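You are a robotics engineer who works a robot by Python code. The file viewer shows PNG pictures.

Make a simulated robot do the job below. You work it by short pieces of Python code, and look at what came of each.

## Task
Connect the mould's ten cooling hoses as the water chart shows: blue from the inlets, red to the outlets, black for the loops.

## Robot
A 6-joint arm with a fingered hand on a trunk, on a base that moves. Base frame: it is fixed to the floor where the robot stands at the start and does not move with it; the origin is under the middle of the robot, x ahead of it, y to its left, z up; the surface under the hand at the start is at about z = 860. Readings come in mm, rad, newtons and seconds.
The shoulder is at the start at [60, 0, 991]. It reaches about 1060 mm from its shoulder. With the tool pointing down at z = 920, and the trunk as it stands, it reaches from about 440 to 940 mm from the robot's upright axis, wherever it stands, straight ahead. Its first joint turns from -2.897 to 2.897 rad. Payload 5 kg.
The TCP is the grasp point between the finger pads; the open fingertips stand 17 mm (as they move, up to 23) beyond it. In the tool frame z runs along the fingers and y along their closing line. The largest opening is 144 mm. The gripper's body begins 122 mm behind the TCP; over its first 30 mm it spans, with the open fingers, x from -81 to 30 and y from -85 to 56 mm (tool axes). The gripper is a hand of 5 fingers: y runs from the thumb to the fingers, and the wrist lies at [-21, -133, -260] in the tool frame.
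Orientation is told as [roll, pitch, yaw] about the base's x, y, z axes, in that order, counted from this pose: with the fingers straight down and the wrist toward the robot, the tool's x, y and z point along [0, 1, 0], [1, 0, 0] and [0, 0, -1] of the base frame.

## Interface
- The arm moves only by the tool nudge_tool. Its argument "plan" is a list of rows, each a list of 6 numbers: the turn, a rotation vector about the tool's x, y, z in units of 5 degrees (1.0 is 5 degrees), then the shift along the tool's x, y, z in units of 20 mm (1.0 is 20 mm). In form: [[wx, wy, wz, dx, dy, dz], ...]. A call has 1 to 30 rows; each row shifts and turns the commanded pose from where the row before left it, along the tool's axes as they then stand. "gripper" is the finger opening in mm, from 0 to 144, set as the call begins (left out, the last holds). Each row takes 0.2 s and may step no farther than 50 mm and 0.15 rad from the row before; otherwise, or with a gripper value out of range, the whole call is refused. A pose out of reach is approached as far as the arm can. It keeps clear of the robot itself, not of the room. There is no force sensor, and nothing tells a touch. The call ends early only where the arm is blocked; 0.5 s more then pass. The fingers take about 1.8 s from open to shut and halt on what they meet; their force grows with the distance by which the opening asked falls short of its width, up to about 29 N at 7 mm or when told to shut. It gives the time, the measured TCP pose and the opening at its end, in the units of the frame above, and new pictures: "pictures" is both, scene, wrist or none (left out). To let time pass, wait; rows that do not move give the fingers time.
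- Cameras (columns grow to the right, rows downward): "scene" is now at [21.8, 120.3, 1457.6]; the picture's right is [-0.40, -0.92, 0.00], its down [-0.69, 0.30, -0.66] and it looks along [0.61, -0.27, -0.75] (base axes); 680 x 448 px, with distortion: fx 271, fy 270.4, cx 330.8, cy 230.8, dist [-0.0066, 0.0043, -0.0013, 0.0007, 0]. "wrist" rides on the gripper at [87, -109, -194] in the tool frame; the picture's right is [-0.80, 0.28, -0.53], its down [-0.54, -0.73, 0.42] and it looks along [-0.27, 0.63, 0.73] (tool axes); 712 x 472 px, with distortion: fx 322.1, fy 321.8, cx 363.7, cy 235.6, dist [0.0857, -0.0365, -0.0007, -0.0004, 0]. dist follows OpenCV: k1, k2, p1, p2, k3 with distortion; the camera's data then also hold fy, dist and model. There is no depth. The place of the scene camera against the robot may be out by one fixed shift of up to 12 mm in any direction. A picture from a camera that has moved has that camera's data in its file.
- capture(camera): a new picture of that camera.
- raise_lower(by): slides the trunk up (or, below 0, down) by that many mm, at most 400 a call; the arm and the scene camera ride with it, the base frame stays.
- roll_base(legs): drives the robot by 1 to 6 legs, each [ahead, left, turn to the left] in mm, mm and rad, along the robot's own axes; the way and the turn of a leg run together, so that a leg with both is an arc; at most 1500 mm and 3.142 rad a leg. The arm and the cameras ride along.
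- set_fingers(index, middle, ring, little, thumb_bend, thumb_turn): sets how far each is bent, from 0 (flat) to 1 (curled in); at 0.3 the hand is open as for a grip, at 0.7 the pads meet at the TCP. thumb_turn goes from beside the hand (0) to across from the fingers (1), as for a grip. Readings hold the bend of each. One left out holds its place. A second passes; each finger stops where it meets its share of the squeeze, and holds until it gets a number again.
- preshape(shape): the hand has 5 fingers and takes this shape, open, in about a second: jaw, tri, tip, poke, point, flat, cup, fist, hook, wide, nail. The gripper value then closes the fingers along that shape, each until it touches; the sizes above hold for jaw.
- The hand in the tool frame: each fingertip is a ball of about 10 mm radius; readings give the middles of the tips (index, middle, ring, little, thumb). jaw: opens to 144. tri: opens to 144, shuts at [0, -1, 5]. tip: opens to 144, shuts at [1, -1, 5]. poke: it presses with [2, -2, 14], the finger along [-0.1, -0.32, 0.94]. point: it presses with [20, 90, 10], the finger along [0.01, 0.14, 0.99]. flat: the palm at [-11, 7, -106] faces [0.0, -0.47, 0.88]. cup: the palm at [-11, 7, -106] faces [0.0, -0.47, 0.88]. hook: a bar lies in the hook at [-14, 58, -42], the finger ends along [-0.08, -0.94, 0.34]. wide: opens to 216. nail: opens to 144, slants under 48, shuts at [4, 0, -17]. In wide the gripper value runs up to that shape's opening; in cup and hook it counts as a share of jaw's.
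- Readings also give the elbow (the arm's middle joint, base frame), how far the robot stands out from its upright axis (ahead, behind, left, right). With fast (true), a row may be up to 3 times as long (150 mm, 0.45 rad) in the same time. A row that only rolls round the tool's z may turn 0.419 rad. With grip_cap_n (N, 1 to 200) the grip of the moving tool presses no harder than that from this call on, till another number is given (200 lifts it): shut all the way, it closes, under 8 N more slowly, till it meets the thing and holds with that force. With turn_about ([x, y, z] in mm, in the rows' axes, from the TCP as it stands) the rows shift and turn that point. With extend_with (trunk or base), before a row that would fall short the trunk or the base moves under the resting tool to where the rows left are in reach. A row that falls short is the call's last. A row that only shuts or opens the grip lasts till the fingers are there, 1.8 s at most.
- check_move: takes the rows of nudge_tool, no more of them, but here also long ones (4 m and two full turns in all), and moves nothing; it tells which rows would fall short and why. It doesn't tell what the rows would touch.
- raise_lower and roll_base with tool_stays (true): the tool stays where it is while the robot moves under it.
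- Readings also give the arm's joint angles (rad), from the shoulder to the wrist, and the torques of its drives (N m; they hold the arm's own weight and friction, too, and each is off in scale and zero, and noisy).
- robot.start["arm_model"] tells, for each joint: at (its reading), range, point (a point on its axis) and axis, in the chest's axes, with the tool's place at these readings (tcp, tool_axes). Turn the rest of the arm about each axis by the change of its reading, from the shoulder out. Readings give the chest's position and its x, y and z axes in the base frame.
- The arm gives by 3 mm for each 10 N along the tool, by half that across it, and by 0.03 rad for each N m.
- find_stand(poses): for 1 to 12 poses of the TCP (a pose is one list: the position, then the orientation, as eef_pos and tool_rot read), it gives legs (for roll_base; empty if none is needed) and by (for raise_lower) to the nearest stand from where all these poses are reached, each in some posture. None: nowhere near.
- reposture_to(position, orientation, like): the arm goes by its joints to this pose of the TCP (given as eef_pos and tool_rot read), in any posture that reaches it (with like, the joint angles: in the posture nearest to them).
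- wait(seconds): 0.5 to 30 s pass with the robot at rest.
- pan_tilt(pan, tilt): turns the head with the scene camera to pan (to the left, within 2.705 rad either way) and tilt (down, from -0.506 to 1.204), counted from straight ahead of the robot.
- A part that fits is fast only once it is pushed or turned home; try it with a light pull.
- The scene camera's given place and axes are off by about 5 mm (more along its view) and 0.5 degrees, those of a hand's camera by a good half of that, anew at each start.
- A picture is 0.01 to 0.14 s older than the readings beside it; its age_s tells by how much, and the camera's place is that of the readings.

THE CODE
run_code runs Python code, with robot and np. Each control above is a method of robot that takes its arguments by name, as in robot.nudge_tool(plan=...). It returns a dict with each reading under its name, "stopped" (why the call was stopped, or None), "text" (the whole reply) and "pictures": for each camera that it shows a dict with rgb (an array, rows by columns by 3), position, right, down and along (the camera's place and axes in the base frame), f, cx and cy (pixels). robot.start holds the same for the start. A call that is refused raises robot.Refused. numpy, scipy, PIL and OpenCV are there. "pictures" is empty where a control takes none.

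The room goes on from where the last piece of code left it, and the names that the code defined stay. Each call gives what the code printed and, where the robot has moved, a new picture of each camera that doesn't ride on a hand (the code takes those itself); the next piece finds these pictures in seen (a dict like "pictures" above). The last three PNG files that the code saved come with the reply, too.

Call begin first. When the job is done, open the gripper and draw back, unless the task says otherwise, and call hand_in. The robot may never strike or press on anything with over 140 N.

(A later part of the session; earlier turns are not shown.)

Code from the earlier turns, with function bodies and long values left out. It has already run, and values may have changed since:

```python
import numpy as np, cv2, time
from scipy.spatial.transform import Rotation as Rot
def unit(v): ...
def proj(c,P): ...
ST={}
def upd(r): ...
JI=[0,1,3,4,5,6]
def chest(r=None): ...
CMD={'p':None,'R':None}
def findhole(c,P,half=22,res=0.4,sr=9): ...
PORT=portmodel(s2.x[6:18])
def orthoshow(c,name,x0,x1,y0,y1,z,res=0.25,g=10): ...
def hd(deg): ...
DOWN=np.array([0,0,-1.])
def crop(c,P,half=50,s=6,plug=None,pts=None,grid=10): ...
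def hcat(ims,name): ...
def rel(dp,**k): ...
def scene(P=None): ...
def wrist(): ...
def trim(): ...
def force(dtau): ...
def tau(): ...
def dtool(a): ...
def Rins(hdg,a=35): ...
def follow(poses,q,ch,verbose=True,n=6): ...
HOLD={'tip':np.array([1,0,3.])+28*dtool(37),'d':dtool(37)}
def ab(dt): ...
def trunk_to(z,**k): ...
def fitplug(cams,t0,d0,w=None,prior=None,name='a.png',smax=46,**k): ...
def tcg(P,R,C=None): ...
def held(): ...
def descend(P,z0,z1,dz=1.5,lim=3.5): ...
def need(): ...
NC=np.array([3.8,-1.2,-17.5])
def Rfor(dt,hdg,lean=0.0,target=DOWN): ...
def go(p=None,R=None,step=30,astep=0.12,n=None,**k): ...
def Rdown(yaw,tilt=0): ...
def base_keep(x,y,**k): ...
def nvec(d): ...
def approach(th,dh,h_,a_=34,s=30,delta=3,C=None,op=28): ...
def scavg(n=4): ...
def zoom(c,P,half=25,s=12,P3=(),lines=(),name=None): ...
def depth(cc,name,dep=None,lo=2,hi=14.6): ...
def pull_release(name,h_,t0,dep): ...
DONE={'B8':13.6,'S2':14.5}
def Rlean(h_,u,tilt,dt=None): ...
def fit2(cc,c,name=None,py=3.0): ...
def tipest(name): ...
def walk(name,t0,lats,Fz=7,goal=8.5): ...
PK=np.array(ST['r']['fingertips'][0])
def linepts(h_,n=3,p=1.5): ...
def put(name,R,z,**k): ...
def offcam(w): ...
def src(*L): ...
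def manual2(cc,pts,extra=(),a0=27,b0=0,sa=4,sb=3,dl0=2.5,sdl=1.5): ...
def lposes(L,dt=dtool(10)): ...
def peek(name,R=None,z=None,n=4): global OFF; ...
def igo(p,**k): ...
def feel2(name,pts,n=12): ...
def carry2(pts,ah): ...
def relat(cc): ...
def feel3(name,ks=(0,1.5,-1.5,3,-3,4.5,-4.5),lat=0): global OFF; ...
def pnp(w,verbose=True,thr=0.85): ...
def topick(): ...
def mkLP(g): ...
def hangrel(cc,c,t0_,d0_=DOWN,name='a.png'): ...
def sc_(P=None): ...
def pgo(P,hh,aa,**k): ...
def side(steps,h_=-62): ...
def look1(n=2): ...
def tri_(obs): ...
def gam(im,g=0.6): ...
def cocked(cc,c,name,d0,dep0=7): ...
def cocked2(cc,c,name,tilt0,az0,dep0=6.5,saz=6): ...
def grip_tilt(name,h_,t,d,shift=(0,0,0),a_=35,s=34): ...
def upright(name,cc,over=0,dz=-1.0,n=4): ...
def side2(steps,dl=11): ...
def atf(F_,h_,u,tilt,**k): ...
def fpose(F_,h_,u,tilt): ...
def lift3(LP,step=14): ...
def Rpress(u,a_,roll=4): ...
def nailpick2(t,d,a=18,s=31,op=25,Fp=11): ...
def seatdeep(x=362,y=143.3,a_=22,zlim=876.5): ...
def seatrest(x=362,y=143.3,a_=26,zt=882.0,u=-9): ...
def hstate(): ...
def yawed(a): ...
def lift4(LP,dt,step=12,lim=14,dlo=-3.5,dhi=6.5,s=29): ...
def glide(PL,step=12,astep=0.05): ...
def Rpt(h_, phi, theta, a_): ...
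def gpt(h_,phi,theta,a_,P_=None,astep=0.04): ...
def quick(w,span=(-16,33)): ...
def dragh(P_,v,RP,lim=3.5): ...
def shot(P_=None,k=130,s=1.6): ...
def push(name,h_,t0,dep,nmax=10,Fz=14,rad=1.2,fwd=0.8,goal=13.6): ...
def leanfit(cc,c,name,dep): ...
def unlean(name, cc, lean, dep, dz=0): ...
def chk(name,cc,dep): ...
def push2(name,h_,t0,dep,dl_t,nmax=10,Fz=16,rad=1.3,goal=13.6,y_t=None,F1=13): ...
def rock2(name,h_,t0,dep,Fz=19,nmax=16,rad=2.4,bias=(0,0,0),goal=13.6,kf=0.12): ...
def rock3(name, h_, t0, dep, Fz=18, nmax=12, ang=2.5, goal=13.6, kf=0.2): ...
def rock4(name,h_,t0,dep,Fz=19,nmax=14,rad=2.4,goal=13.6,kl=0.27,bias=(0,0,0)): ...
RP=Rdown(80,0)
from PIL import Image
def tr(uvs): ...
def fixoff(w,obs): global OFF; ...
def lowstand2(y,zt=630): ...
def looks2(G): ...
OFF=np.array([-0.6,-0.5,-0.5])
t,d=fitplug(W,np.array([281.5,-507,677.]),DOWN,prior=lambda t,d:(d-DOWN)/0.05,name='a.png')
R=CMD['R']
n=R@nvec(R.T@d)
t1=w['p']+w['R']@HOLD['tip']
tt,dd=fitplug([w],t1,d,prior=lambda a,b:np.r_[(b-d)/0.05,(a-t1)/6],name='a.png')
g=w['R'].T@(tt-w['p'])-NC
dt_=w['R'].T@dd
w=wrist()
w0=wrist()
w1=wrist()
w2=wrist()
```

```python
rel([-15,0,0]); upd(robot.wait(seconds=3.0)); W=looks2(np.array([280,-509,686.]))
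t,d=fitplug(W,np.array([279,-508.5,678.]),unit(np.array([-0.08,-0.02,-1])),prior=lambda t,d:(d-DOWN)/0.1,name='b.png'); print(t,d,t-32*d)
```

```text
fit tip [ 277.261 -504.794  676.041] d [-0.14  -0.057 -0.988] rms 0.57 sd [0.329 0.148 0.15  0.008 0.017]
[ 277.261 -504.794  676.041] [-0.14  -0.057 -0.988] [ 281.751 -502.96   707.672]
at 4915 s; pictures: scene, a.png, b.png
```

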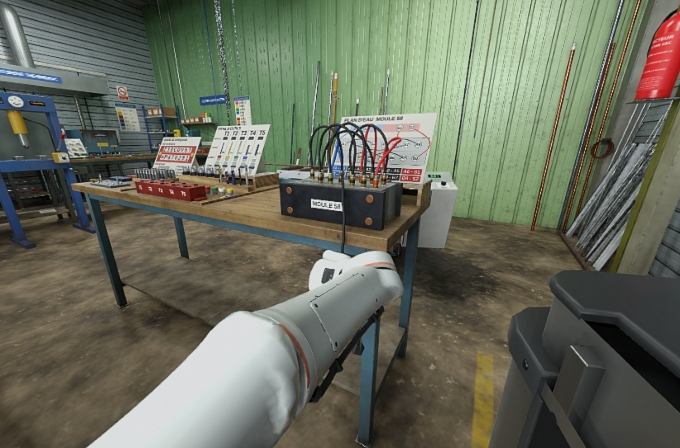

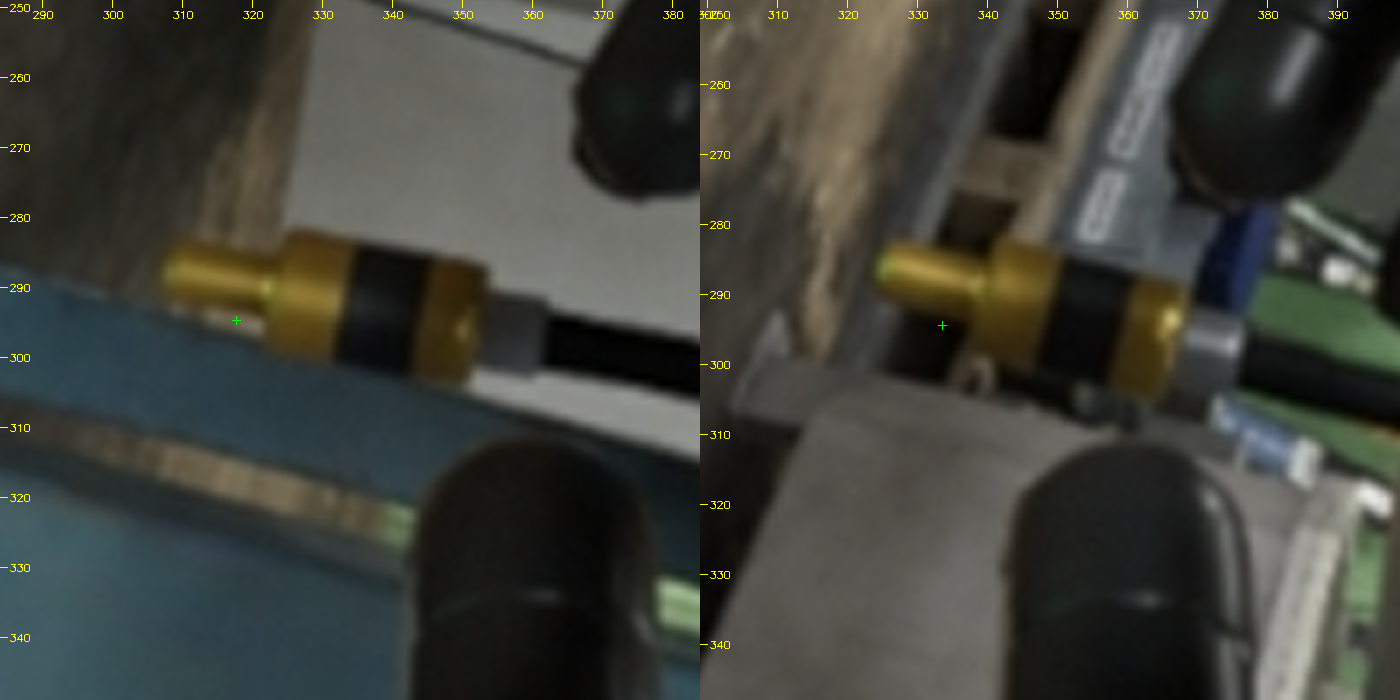

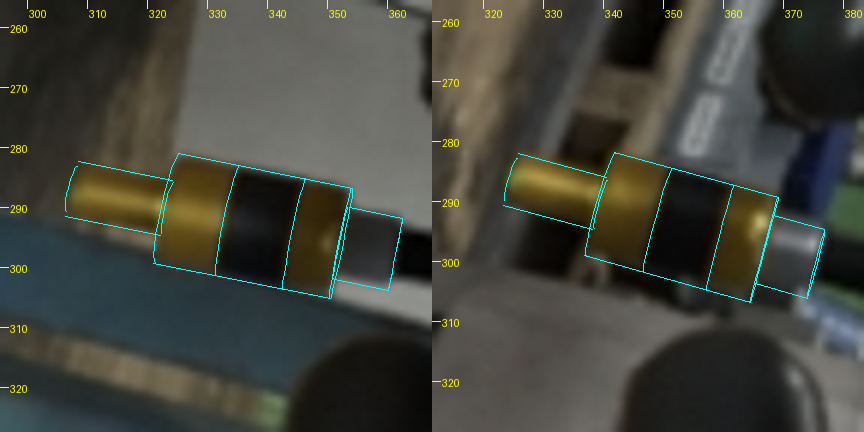

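```python
d_=unit(d*[1,0.5,1]); t_=t-32*d+32*d_
w,i0=approach(t_,d_,0,a_=23,s=32.5,delta=2.0,C=NC,op=26); upd(robot.wait(seconds=1.0)); w=wrist(); i0=crop(w,t-20*d,36,6,(t,d))
go(gripper=0,grip_cap_n=5); upd(robot.wait(seconds=0.7)); need(); go(grip_cap_n=200); upd(robot.wait(seconds=0.7)); need()
w=wrist(); i1=fit2(w,None); hcat([i0,i1],'a.png'); print(held(),w['tips'][[0,4]],ST['r']['joint angles'])
```

```text
trim [-1.105 -0.712  0.128] [-0.001  0.005 -0.004]
before: delta 0.8 y -2.5 tips [  3.1  22.6 -16.2   2.1 -26.1 -18.2]
in hand: tip [32.533 -1.871 -1.893] a 18.6 b -2.7 s 32.2 off [-1.758  0.862  5.359] lean [11.9  4.6]
29.4 [[  6.1  13.2 -16.2]
 [  2.7 -16.2 -17.5]] [1.67, -0.112, 0.0, 1.998, 1.08, 0.597, -2.845]
at 4923 s; pictures: scene, a.png
```

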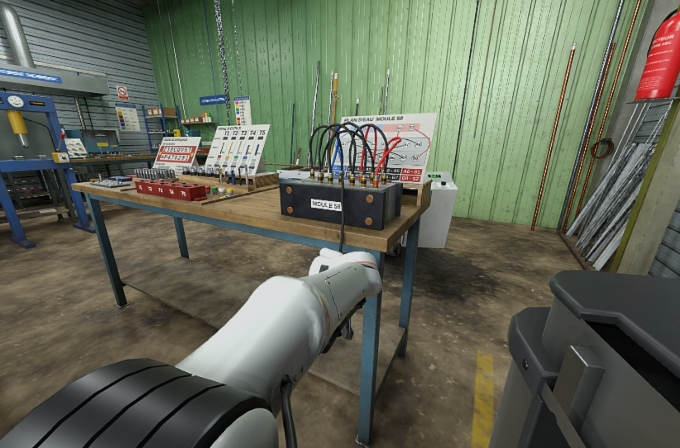

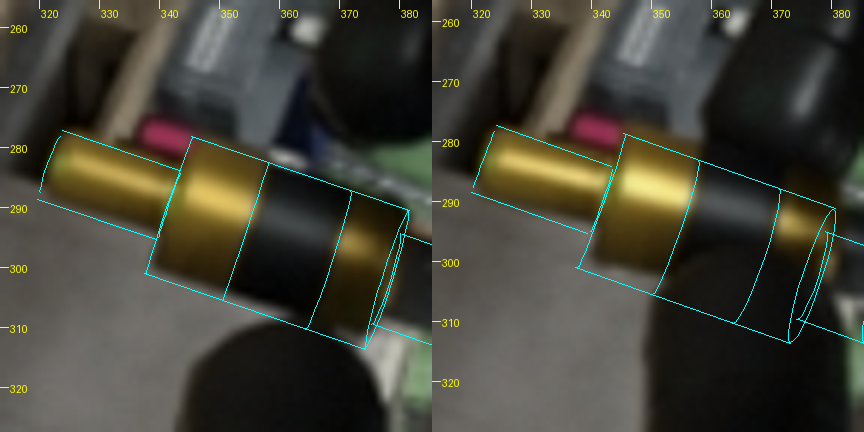

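```python
t,d=manual2(w,[(0,(322.2,282.9)),(14.2,(342,289.0))],[],a0=23,b0=-1,dl0=2.5)
pts=[([255,-503,735],0),([232,-498,800],-2),([228,-488,880],-8),([235,-473,940],-18)]
PL=[(tcg(P,Rfor(dtool(31),hh),NC),Rfor(dtool(31),hh)) for P,hh in pts]
o=follow(PL,np.array(ST['r']['joint angles']),chest())
assert max(x[3] for x in o)<0.01
carry2(pts,31)
trunk_to(760,tool_stays=True); need()
dt=dtool(28)
PL=lposes([([270,-450,1010],5,-32,-60),([320,-422,1080],14,-52,-90)],dt)
o=follow(PL,np.array(ST['r']['joint angles']),chest())
assert min(x[0][JI][2] for x in o)>0.6 and min(x[1] for x in o)>0.08
glide(PL)
r=base_keep(-205,-690,tool_stays=True); need(); print(ST['p'],ST['r']['robot x, y, heading'],ST['r']['joint angles'])
w=wrist(); c=scene()
hcat([zoom(c,[380,-440,1060],70,7,[])],'a.png'); Image.fromarray(w['rgb']).save('b.png')
```

```text
a,b,s,delta,y [24.1 -2.  32.7  2.6 -0.6]
[ 272. -502.  729.] [ 1.67 -0.2   2.02  1.    0.63 -2.74] sv 0.30 lim 0.17 err 0.000 elbow [-341. -706.  946.] wr [  60. -635.  882.]
[ 249. -497.  794.] [ 1.62 -0.28  1.94  0.71  0.65 -2.39] sv 0.31 lim 0.32 err 0.000 elbow [-370. -714.  942.] wr [  32. -623.  947.]
[ 245. -489.  874.] [ 1.52 -0.28  1.74  0.26  0.69 -1.88] sv 0.30 lim 0.66 err 0.000 elbow [-366. -719.  943.] wr [  16. -592. 1027.]
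[ 251. -477.  934.] [ 1.37 -0.19  1.51 -0.3   0.79 -1.33] sv 0.31 lim 0.86 err 0.000 elbow [-337. -714.  946.] wr [   9. -538. 1087.]
sep 29.4 [1.372, -0.195, 0.0, 1.517, -0.295, 0.785, -1.333]
[ 285. -458. 1004.] [ 1.25 -0.09  1.65 -0.91  0.68 -0.52] sv 0.17 lim 0.63 err 0.000 elbow [-304. -696. 1114.] wr [  34. -465. 1156.]
[ 332. -433. 1072.] [ 1.17  0.25  1.06 -1.18  1.19 -0.4 ] sv 0.36 lim 0.99 err 0.000 elbow [-211. -621. 1091.] wr [  91. -379. 1231.]
15 rows, sep 29.4
[ 329.7 -434.1 1075.1] [-203.7, -689.3, 1.851] [1.162, -0.094, 0.0, 1.463, -1.199, 1.155, -0.335]
at 4940 s; pictures: scene, a.png, b.png
```

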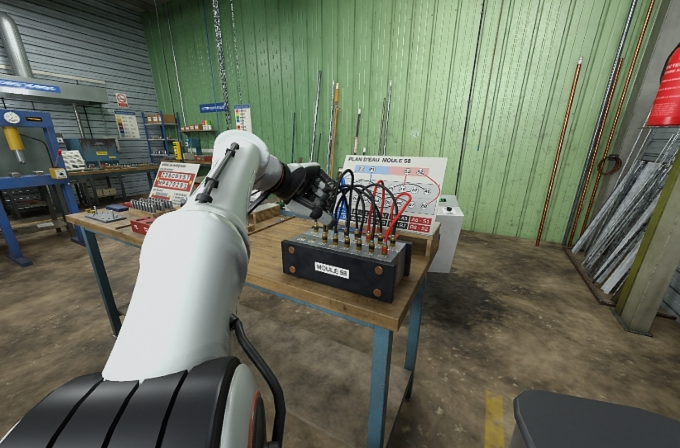

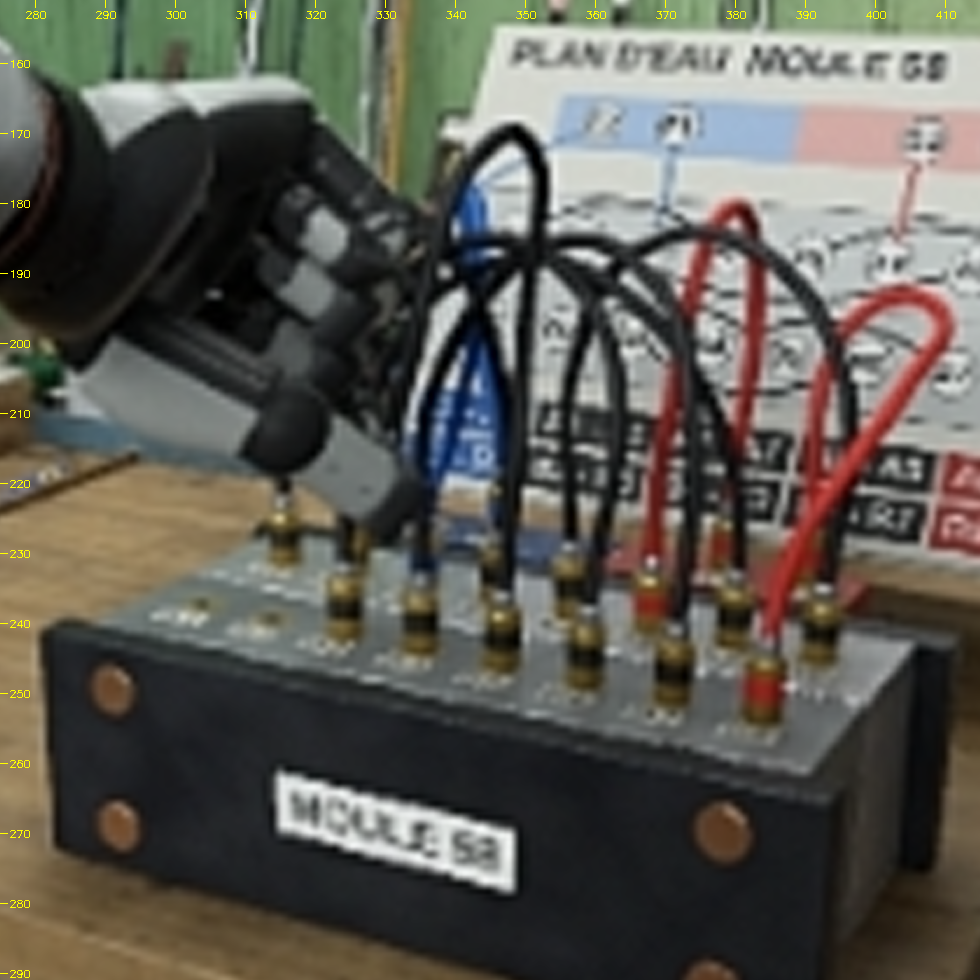

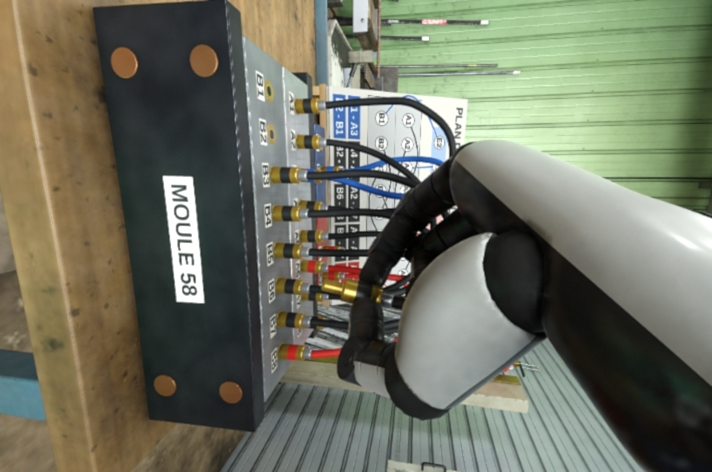

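```python
name='B2'; h=-70
PL=lposes([([350,-370,1065],6,-60,-90)],dtool(26)); o=follow(PL,np.array(ST['r']['joint angles']),chest()); glide(PL)
trunk_to(748,tool_stays=True)
r=base_keep(-190,-625,tool_stays=True); need()
PL=lposes([([385,-312,1050],2,-68,-90)],dtool(26)); o=follow(PL,np.array(ST['r']['joint angles']),chest()); glide(PL)
r=base_keep(-175,PORT[name][1]-262,tool_stays=True); need(); print(ST['p'],ST['r']['robot x, y, heading'],ST['r']['joint angles'])
upd(robot.wait(seconds=0.6)); w=wrist(); cc=offcam(w); c=scavg(4)
t=cc['p']+cc['R']@HOLD['tip']; d=cc['R']@HOLD['d']
hcat([crop(cc,t-20*d,36,8,(t,d)),zoom(c,t-15*d,16,18,[t,t-14*d,t-49*d])],'a.png'); 
hcat([zoom(cc,PORT[n_],18,14,[PORT[n_]]) for n_ in ('B1','B2')],'b.png'); print([proj(cc,PORT[n_]) for n_ in ('B1','B2')],[proj(c,t-s*d) for s in (4,45)])
print([findhole(cc,PORT[n_],half=22,sr=8,res=0.4) for n_ in ('B1','B2','E2')])
```

```text
[ 360. -384. 1059.] [ 1.04  0.2   1.2  -1.5   1.46 -0.38] sv 0.44 lim 1.14 err 0.000 elbow [-144. -556. 1096.] wr [ 132. -271. 1205.]
6 rows, sep 29.4
[ 393. -328. 1045.] [ 1.06  0.36  1.02 -1.63  1.63 -0.47] sv 0.37 lim 0.98 err 0.000 elbow [ -94. -454. 1067.] wr [ 185. -174. 1184.]
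6 rows, sep 29.4
[ 393.3 -327.1 1044.9] [-176.0, -569.1, 1.847] [1.112, 0.187, 0.0, 1.246, -1.587, 1.538, -0.401]
[array([286.745, 189.682]), array([283.212, 234.211])] [array([338.723, 234.546]), array([339.927, 219.685])]
[(array([286.652, 188.929]), np.float32(0.936839)), (array([283.251, 233.126]), np.float32(0.8749658)), (array([341.185, 168.39 ]), np.float32(0.1277806))]
at 4948 s; pictures: scene, a.png, b.png
```

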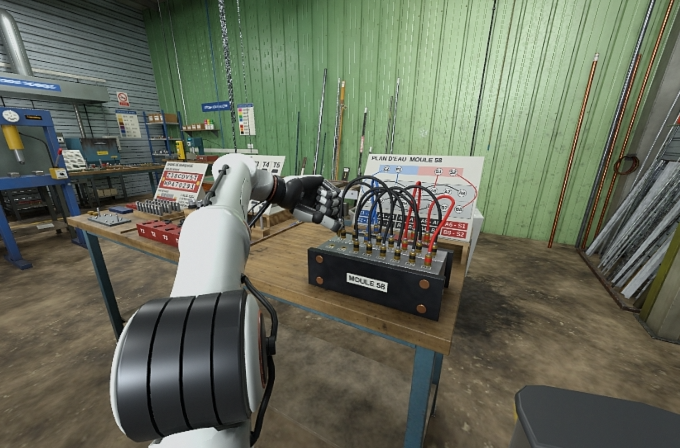

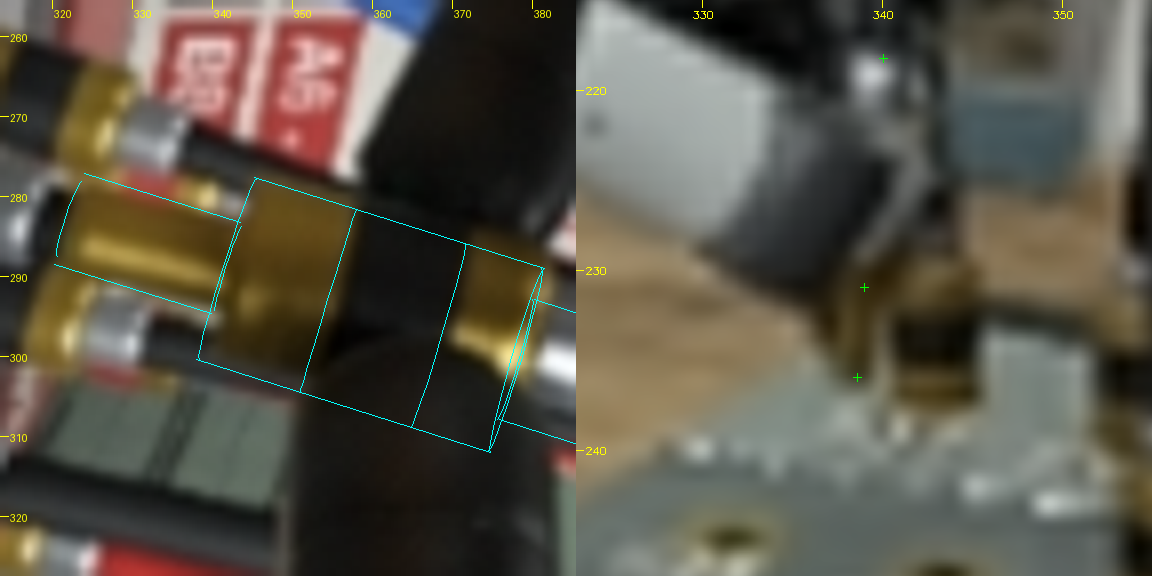

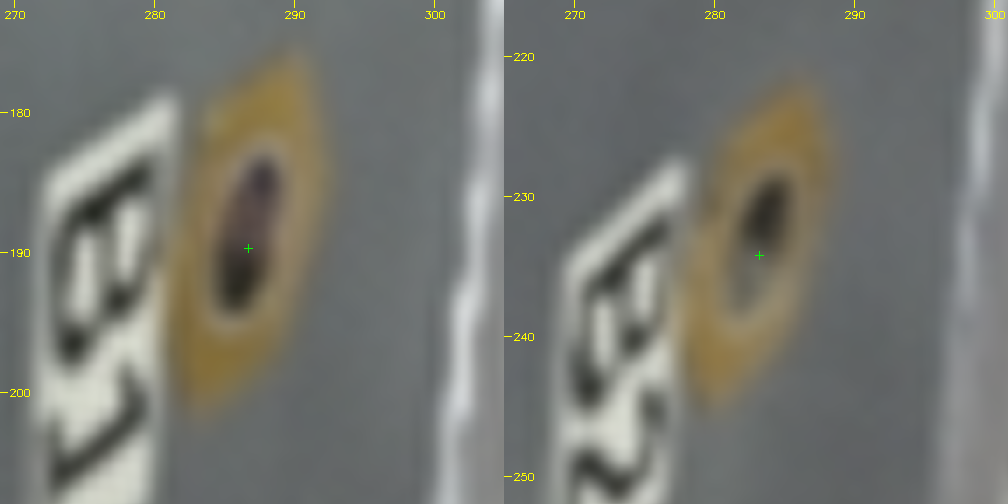

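```python
fixoff(w,[('B1',(286.65,188.9)),('B2',(283.25,233.2))]); cc=offcam(w)
t,d=manual2(cc,[(0,(322.3,283.9)),(14.2,(342.2,289.3))],[(c,4,338.6),(c,45,339.4)],a0=25,b0=-2,dl0=2.6)
R=Rlean(h,0,0); go(PORT[name]+[-6,0,28]-R@HOLD['tip']-OFF,R,step=10,astep=0.04); need()
put(name,R,8); upd(robot.wait(seconds=0.6)); cc,c=peek(name); w=wrist()
hcat([zoom(cc,PORT[name]+[0,0,10],32,12,[PORT[name]])],'b.png'); print(cc['position'],proj(cc,PORT[name]),w['tips'][[0,4]])
```

```text
OFF [-0.559 -0.269 -0.211]
a,b,s,delta,y [25.7 -3.2 32.5  1.7 -0.6]
pnp: too few []
tip-port [-0.7 -1.6  7.8] lean [0.1 0.1] px [322.2 283.8] [342.3 289.4] scene col [np.float64(343.5), np.float64(343.8)] port col 343.1
[ 259.912 -157.718 1006.408] [311.855 278.387] [[  6.1  13.2 -16.2]
 [  2.7 -16.2 -17.5]]
at 4951 s; pictures: scene, a.png, b.png
```

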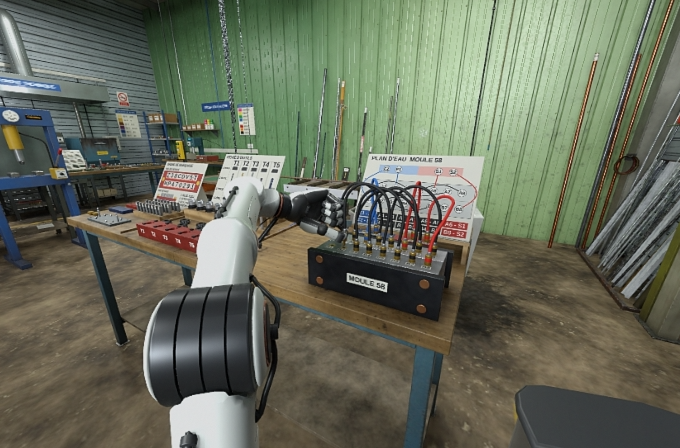

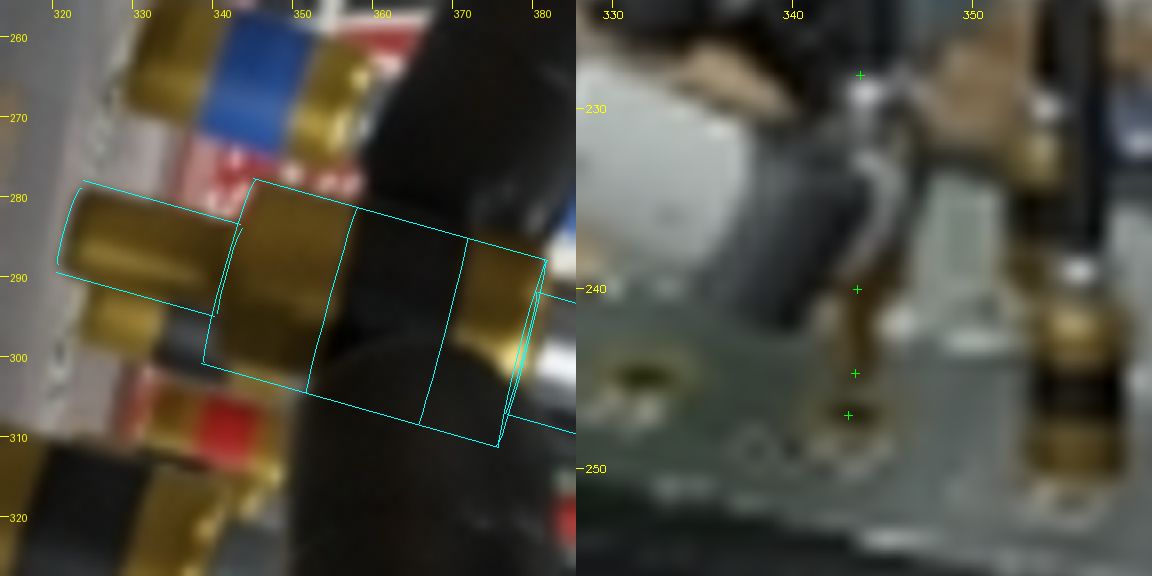

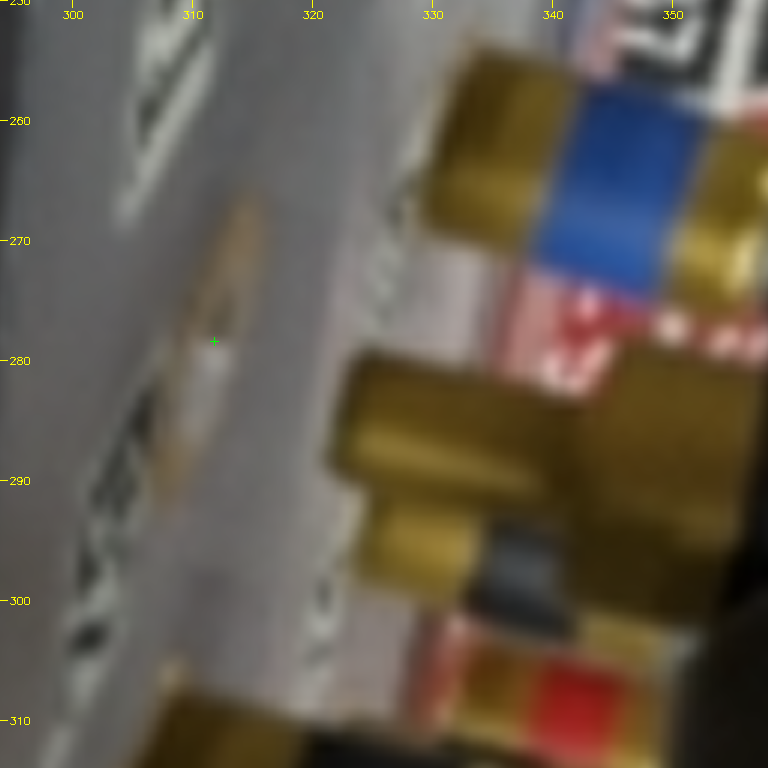

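```python
fixoff(w,[('B2',(311.4,279.4))]); cc=offcam(w)
t,d=manual2(cc,[(0,(322.5,284.4)),(14.2,(342.2,289.7))],[(c,4,343.6),(c,45,344.0)],a0=25.5,b0=-3,dl0=2)
print(t-PORT[name],np.degrees(-d[:2]))
t0=feel2(name,linepts(h),8)
cc,c=peek(name)
```

```text
OFF [-0.057  0.251 -0.122]
a,b,s,delta,y [25.4 -3.6 32.3  2.3 -0.5]
[-0.1   -1.562  8.008] [ 0.582 -0.04 ]
touch [0.6 0.9 4.3] [-0.7  0.8 -0.4] mean xy [-0.6  0.7]
0 0.0 0.0 F [1.  0.  1.4] tip [ 0.2 -0.2 -1.8] sep 29.4
pnp: too few []
tip-port [ 0.2 -0.2 -1.8] lean [ 0.6 -0.1] px [322.3 284.3] [342.4 289.8] scene col [np.float64(343.2), np.float64(343.5)] port col 343.1
at 4957 s; pictures: scene, a.png
```

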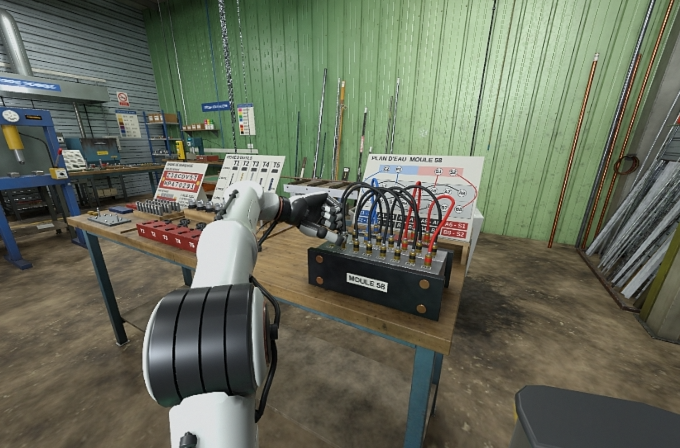

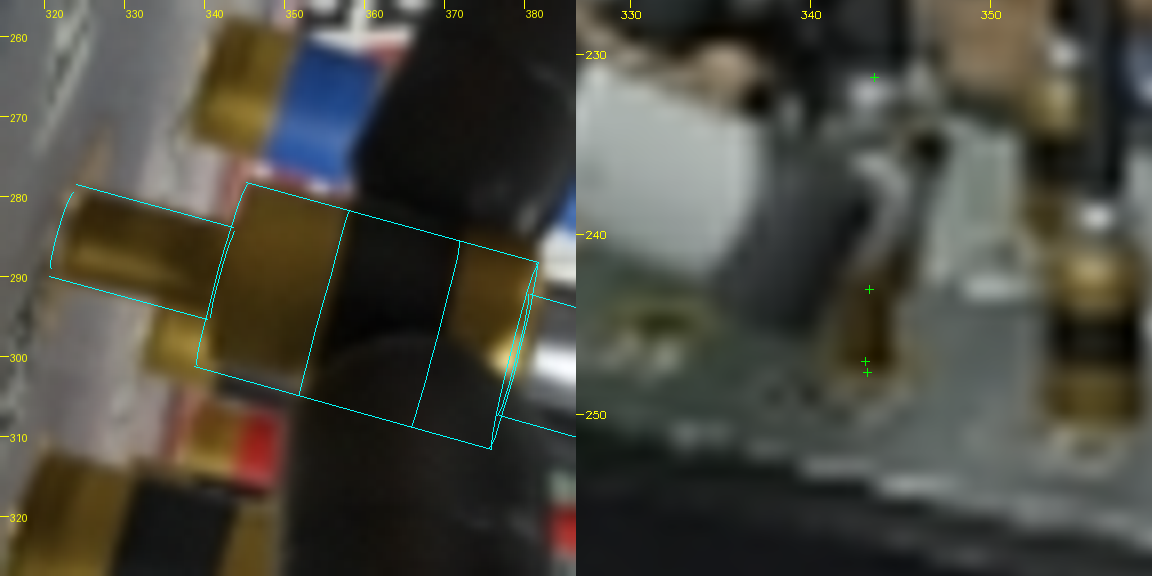

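```python
F,cc=walk(name,t0,[(0,0),(0,0),(0,0),(0,0.8),(0,0)],Fz=6.5,goal=6)
G=CMD['p']+CMD['R']@NC; Rt=Rfor(unit(dtool(31)+[0,-0.02,0]),h)
assert tipest(name)[1][2]<-3.5
go(tcg(G,Rt,NC),Rt,astep=0.02); print(force(tau()-t0).round(1),held())
w=wrist(); cc=pnp(w,False); dep,t,d=depth(cc,name,5.5); print(dep)
HOLD['tip']=cc['R'].T@(PORT[name]+[0,0,-dep]-cc['p']); HOLD['d']=cc['R'].T@DOWN
g=cc['R'].T@(PORT[name]+[0,0,25]-cc['p'])-NC; print('delta',g@nvec(HOLD['d']),g)
hcat([crop(cc,t-20*d,36,8,(t,d))],'a.png')
```

```text
[0 0] F [ 1.8 -1.   3. ] tip [ 0.7 -0.1 -3.5] sep 31.0
[0 0] F [ 1.3 -0.5  4.6] tip [ 0.8 -0.7 -3.8] sep 31.0
[0 0] F [ 0.7 -0.7  5.1] tip [ 1.5 -0.7 -4.1] sep 29.7
[0.  0.8] F [ 0.2 -0.7  5.6] tip [ 1.7  0.1 -4.6] sep 29.7
[0 0] F [ 1.4 -0.5  5.5] tip [ 1.7  0.1 -4.5] sep 29.7
[ 2.4 -2.   4.9] 30.299999999999997
5.519650414052194
delta 1.180184839090815 [ 0.062 -0.292  1.414]
at 4960 s; pictures: scene, a.png
```

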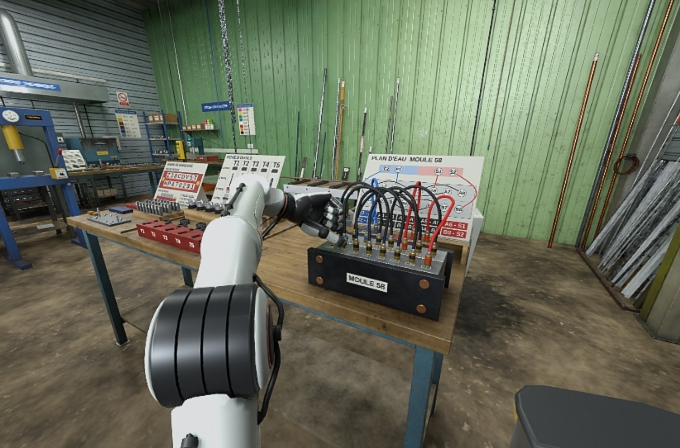

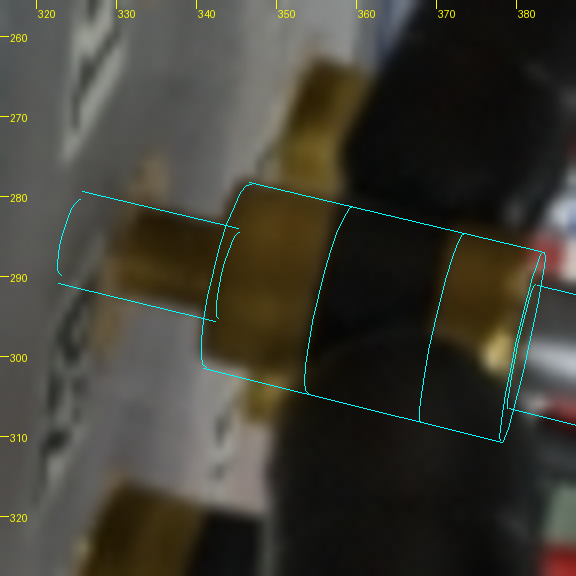

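```python
dep,F,cc,t,d=push2(name,h,t0,dep,1.5,y_t=0.5,rad=1.9,nmax=14,F1=14,Fz=18)
print(np.degrees(-d[:2]))
hcat([crop(cc,t-20*d,36,8,(t,d))],'a.png')
```

```text
B2 [ 2 -2  6] 6.4/6.2 d0.8 y0.7 s30.3 | [ 3 -3  9] 7.2/6.8 d2.0 y1.5 s30.3 | [ 5 -1 12] 7.7/7.4 d1.8 y1.8 s30.3 | [ 6 -1 13] 8.2/7.9 d1.4 y3.5 s30.3 | [ 2 -2 15] 9.1/9.0 d1.6 y2.4 s30.3 | [ 3  1 16] 8.8/9.2 d0.7 y2.2 s30.3 | [ 1 -2 16] 9.4/9.9 d1.5 y1.6 s30.4 | [ 2 -1 13] 12.1/12.6 d2.3 y1.3 s29.8 | [ 4 -2 14] 13.5/13.8 d2.1 y2.1 s29.8 | [ 4 -2 17] 13.8/14.2 d2.2 y2.0 s29.8 | [ 3  0 19] 13.7/14.5 d1.9 y1.8 s29.8
[-0.054  0.181]
at 4966 s; pictures: scene, a.png
```

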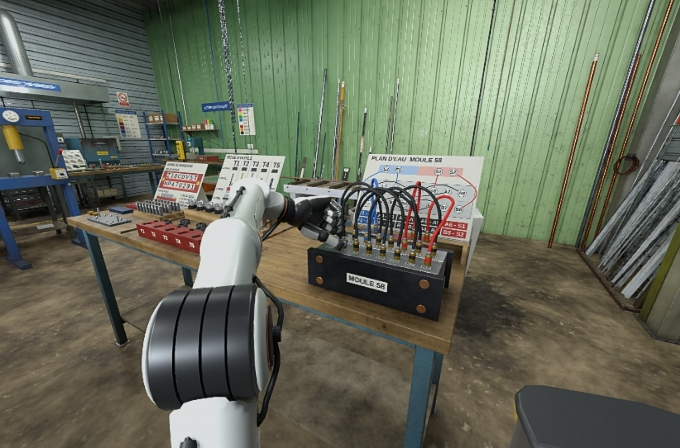

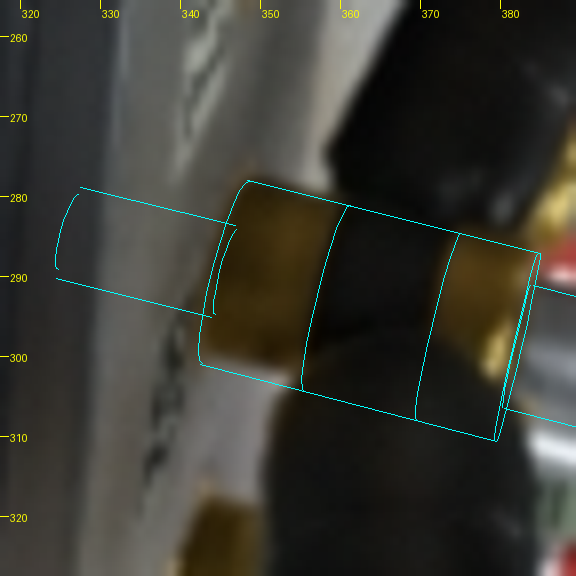

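```python
F=force(tau()-t0); rel([0,0,F[2]*0.5],n=2)
i0=pull_release(name,h,t0,14.0)
rel(-35*hd(h)+[-20,0,25],step=10); upd(robot.wait(seconds=0.6))
w=wrist(); cc=offcam(w); Image.fromarray(w['rgb']).save('b.png')
ims=[i0]
for nm in ['B2','B3']:
    dep,t,d=depth(cc,nm,13.5); print(nm,dep); ims.append(crop(cc,t-22*d,32,7,(t,d)))
hcat(ims,'a.png')
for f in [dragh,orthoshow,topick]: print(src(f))
print(RP)
```

```text
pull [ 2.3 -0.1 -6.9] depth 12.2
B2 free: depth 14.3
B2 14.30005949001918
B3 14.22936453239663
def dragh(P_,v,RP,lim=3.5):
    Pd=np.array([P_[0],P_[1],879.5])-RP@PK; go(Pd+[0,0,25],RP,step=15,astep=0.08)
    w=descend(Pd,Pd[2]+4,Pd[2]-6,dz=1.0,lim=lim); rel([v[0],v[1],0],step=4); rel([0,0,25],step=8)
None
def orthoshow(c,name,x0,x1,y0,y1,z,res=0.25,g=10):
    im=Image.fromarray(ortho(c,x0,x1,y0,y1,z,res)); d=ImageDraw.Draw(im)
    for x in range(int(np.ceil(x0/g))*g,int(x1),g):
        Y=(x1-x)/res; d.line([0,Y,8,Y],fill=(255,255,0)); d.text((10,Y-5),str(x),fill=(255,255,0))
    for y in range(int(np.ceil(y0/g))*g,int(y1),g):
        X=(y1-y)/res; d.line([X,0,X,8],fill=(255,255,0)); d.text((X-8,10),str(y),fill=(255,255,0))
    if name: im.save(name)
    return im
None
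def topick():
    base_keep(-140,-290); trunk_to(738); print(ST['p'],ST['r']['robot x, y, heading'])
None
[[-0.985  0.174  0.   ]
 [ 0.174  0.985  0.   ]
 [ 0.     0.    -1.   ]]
at 4973 s; pictures: scene, b.png, a.png
```

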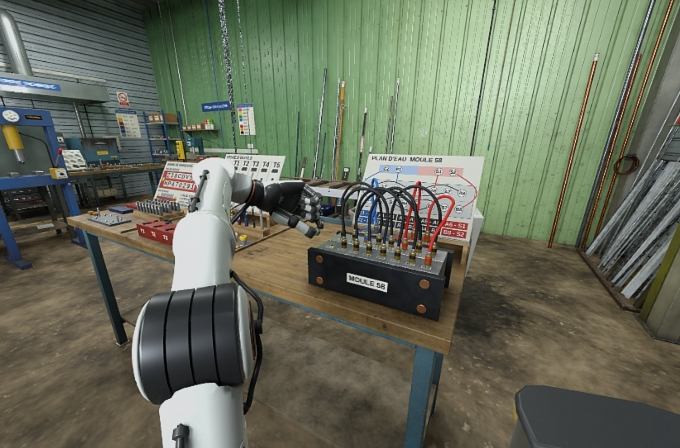

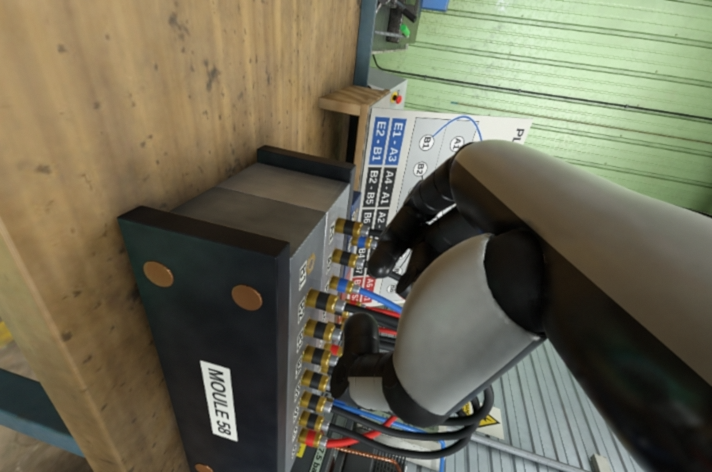

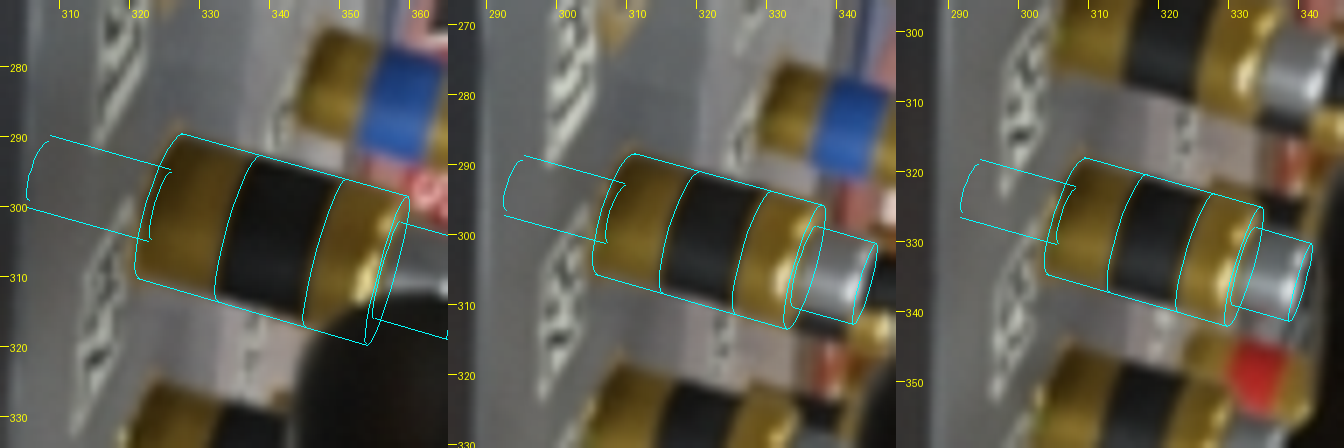

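```python
DONE['B2']=14.3
go([350,-230,1090],Rins(-55,38),step=15,astep=0.06)
base_keep(-175,-300); print(ST['p'])
upd(robot.preshape(shape='poke'))
RP=Rdown(8,0); print(RP,PK)
PL=[([400,20,1060],Rins(-20,60)),([440,60,1000],RP)]
o=follow(PL,np.array(ST['r']['joint angles']),chest())
for dy in (100,200):
    cp,cR=chest(); print(dy)
    o=follow(PL+[(np.array([480,156,880])-RP@PK,RP),(np.array([330,156,880])-RP@PK,RP)],np.array(ST['r']['joint angles']),(cp+[0,dy,0],cR))
```

```text
[ 348.7   38.8 1090.2]
[[-0.139  0.99   0.   ]
 [ 0.99   0.139  0.   ]
 [ 0.     0.    -1.   ]] [3.5 1.4 3.9]
[ 400   20 1060] [ 1.46  0.24  0.89 -0.23  1.46 -1.43] sv 0.32 lim 0.85 err 0.000 elbow [ -78. -198. 1083.] wr [ 250.  -67. 1296.]
[ 440   60 1000] [ 1.36  0.61  0.43 -0.77  1.8  -0.27] sv 0.10 lim 0.39 err 0.000 elbow [  17. -134. 1017.] wr [ 311.   20. 1260.]
100
[ 400   20 1060] [ 1.67  0.14  1.01 -0.09  1.49 -1.64] sv 0.37 lim 0.98 err 0.000 elbow [-104. -128. 1093.] wr [ 250.  -67. 1296.]
[ 440   60 1000] [ 1.53  0.37  0.8  -0.58  1.59 -0.31] sv 0.27 lim 0.76 err 0.000 elbow [ -33.  -92. 1064.] wr [ 311.   20. 1260.]
[479. 152. 884.] [ 1.4   0.48  0.94 -0.57  1.3  -0.03] sv 0.29 lim 0.81 err 0.000 elbow [ -11.  -59. 1044.] wr [ 350.  113. 1144.]
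[329. 152. 884.] [ 1.26  0.05  1.51 -0.63  1.18  0.21] sv 0.39 lim 1.03 err 0.000 elbow [-142. -112. 1100.] wr [ 200.  113. 1144.]
200
[ 400   20 1060] [ 1.9   0.12  1.04  0.02  1.6  -1.88] sv 0.38 lim 0.96 err 0.000 elbow [-110.  -48. 1095.] wr [ 250.  -67. 1296.]
[ 440   60 1000] [ 1.72  0.28  0.92 -0.44  1.53 -0.46] sv 0.32 lim 0.89 err 0.000 elbow [ -55.  -26. 1077.] wr [ 311.   20. 1260.]
[479. 152. 884.] [ 1.56  0.35  1.13 -0.43  1.2  -0.17] sv 0.35 lim 0.94 err 0.000 elbow [ -39.    0. 1068.] wr [ 350.  113. 1144.]
[329. 152. 884.] [ 1.46 -0.08  1.65 -0.48  1.11 -0.  ] sv 0.45 lim 0.91 err 0.000 elbow [-181.  -40. 1104.] wr [ 200.  113. 1144.]
at 4978 s; pictures: scene
```

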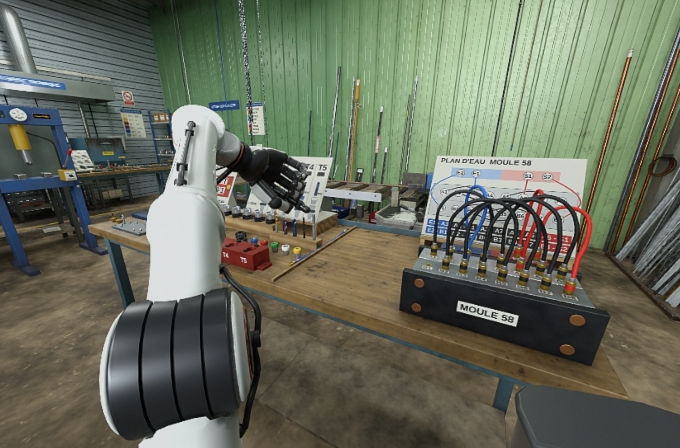

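```python
go([380,0,1060],Rins(-20,60),step=15,astep=0.07)
base_keep(-175,-160)
PL=[([440,130,990],RP)]
o=follow(PL,np.array(ST['r']['joint angles']),chest())
go([440,130,990],RP,step=15,astep=0.07); upd(robot.wait(seconds=0.5)); w=wrist(); print(w['position'])
orthoshow(w,'a.png',290,620,90,260,866,0.4,20); Image.fromarray(w['rgb']).save('b.png')
```

```text
[440 130 990] [ 1.47  0.4   0.79 -0.61  1.58 -0.25] sv 0.27 lim 0.75 err 0.000 elbow [ -30.  -42. 1059.] wr [ 311.   90. 1250.]
[ 321.291  200.429 1184.186]
at 4987 s; pictures: scene, a.png, b.png
```

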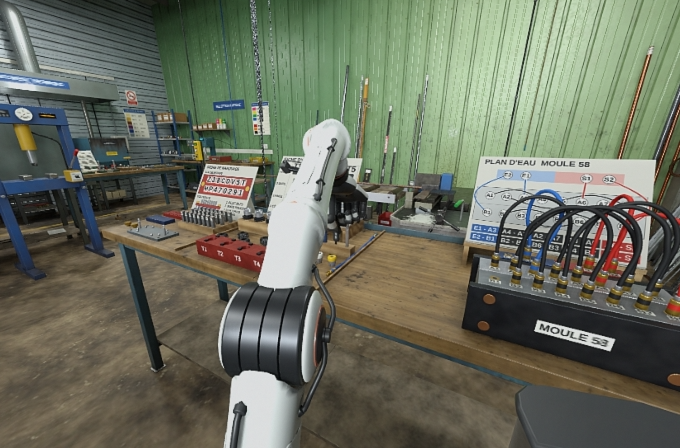

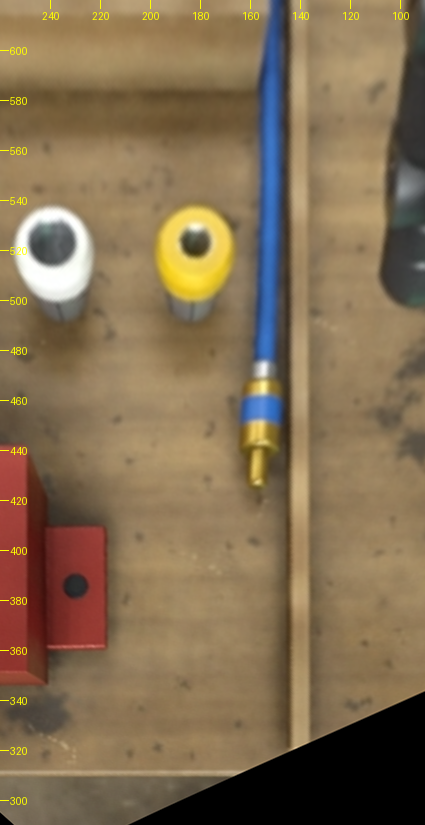

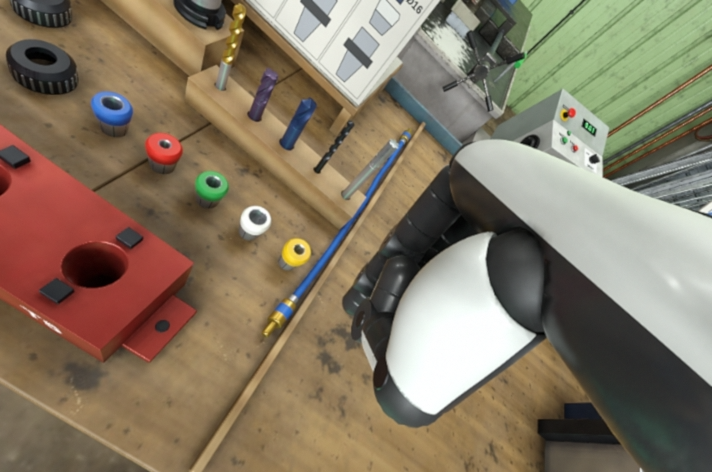

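```python
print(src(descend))
RP=Rot.from_rotvec([np.radians(6),0,0]).as_matrix()@Rdown(8,0)
Pd=np.array([481.5,153.5,879.5])-RP@PK
go(Pd+[-12,-3,60],RP,step=12,astep=0.05); trim(); go(Pd+[0,0,22],step=8); upd(robot.wait(seconds=0.5))
w=wrist(); f=w['p']+w['R']@w['tips'][0]; print('index tip',f,w['tips'][0])
hcat([zoom(w,[485,160,880],60,7,[f,[481.5,153.5,870]])],'a.png')
```

```text
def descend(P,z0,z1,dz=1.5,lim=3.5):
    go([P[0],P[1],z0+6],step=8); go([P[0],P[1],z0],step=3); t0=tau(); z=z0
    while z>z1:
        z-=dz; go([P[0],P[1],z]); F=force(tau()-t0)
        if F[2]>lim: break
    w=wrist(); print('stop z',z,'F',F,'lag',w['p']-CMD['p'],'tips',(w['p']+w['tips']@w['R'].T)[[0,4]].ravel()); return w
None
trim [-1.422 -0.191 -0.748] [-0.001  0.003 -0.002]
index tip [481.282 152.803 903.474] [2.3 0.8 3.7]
at 4991 s; pictures: scene, a.png
```

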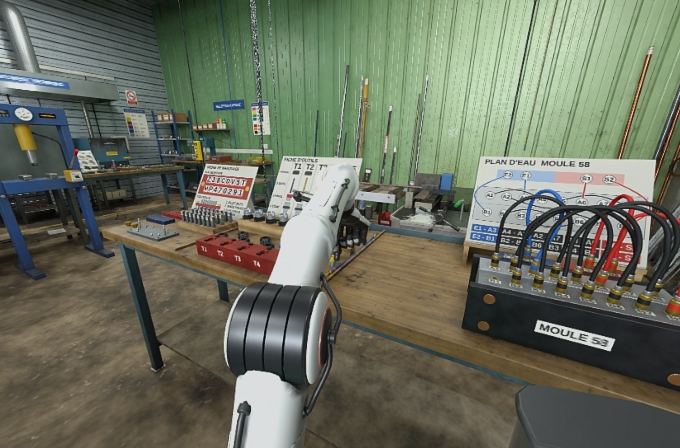

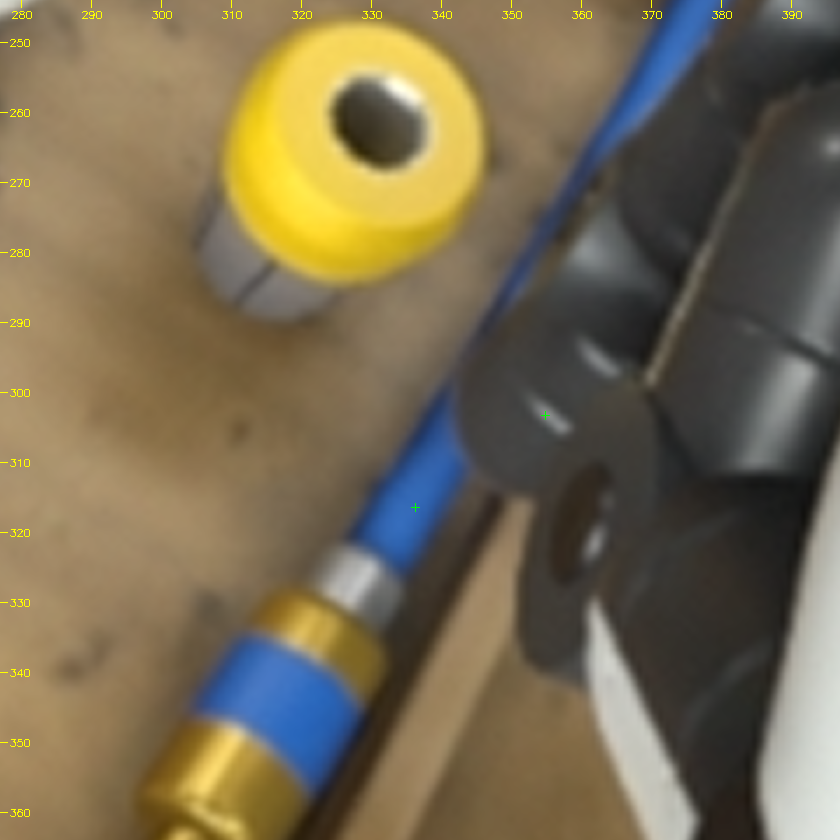

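```python
P_=Pd+[0.5,1.0,0]
w=descend(P_,P_[2]+6,P_[2]-6,dz=1.0,lim=3.5)
rel([-60,0.5,0],step=4); w=wrist()
orthoshow(w,'a.png',290,620,90,260,866,0.4,20)
```

```text
stop z 876.9959796233461 F [-0.334  0.046  1.933] lag [0.575 0.958 2.534] tips [474.922 155.217 877.804 475.84  153.763 938.486]
at 5005 s; pictures: scene, a.png
```

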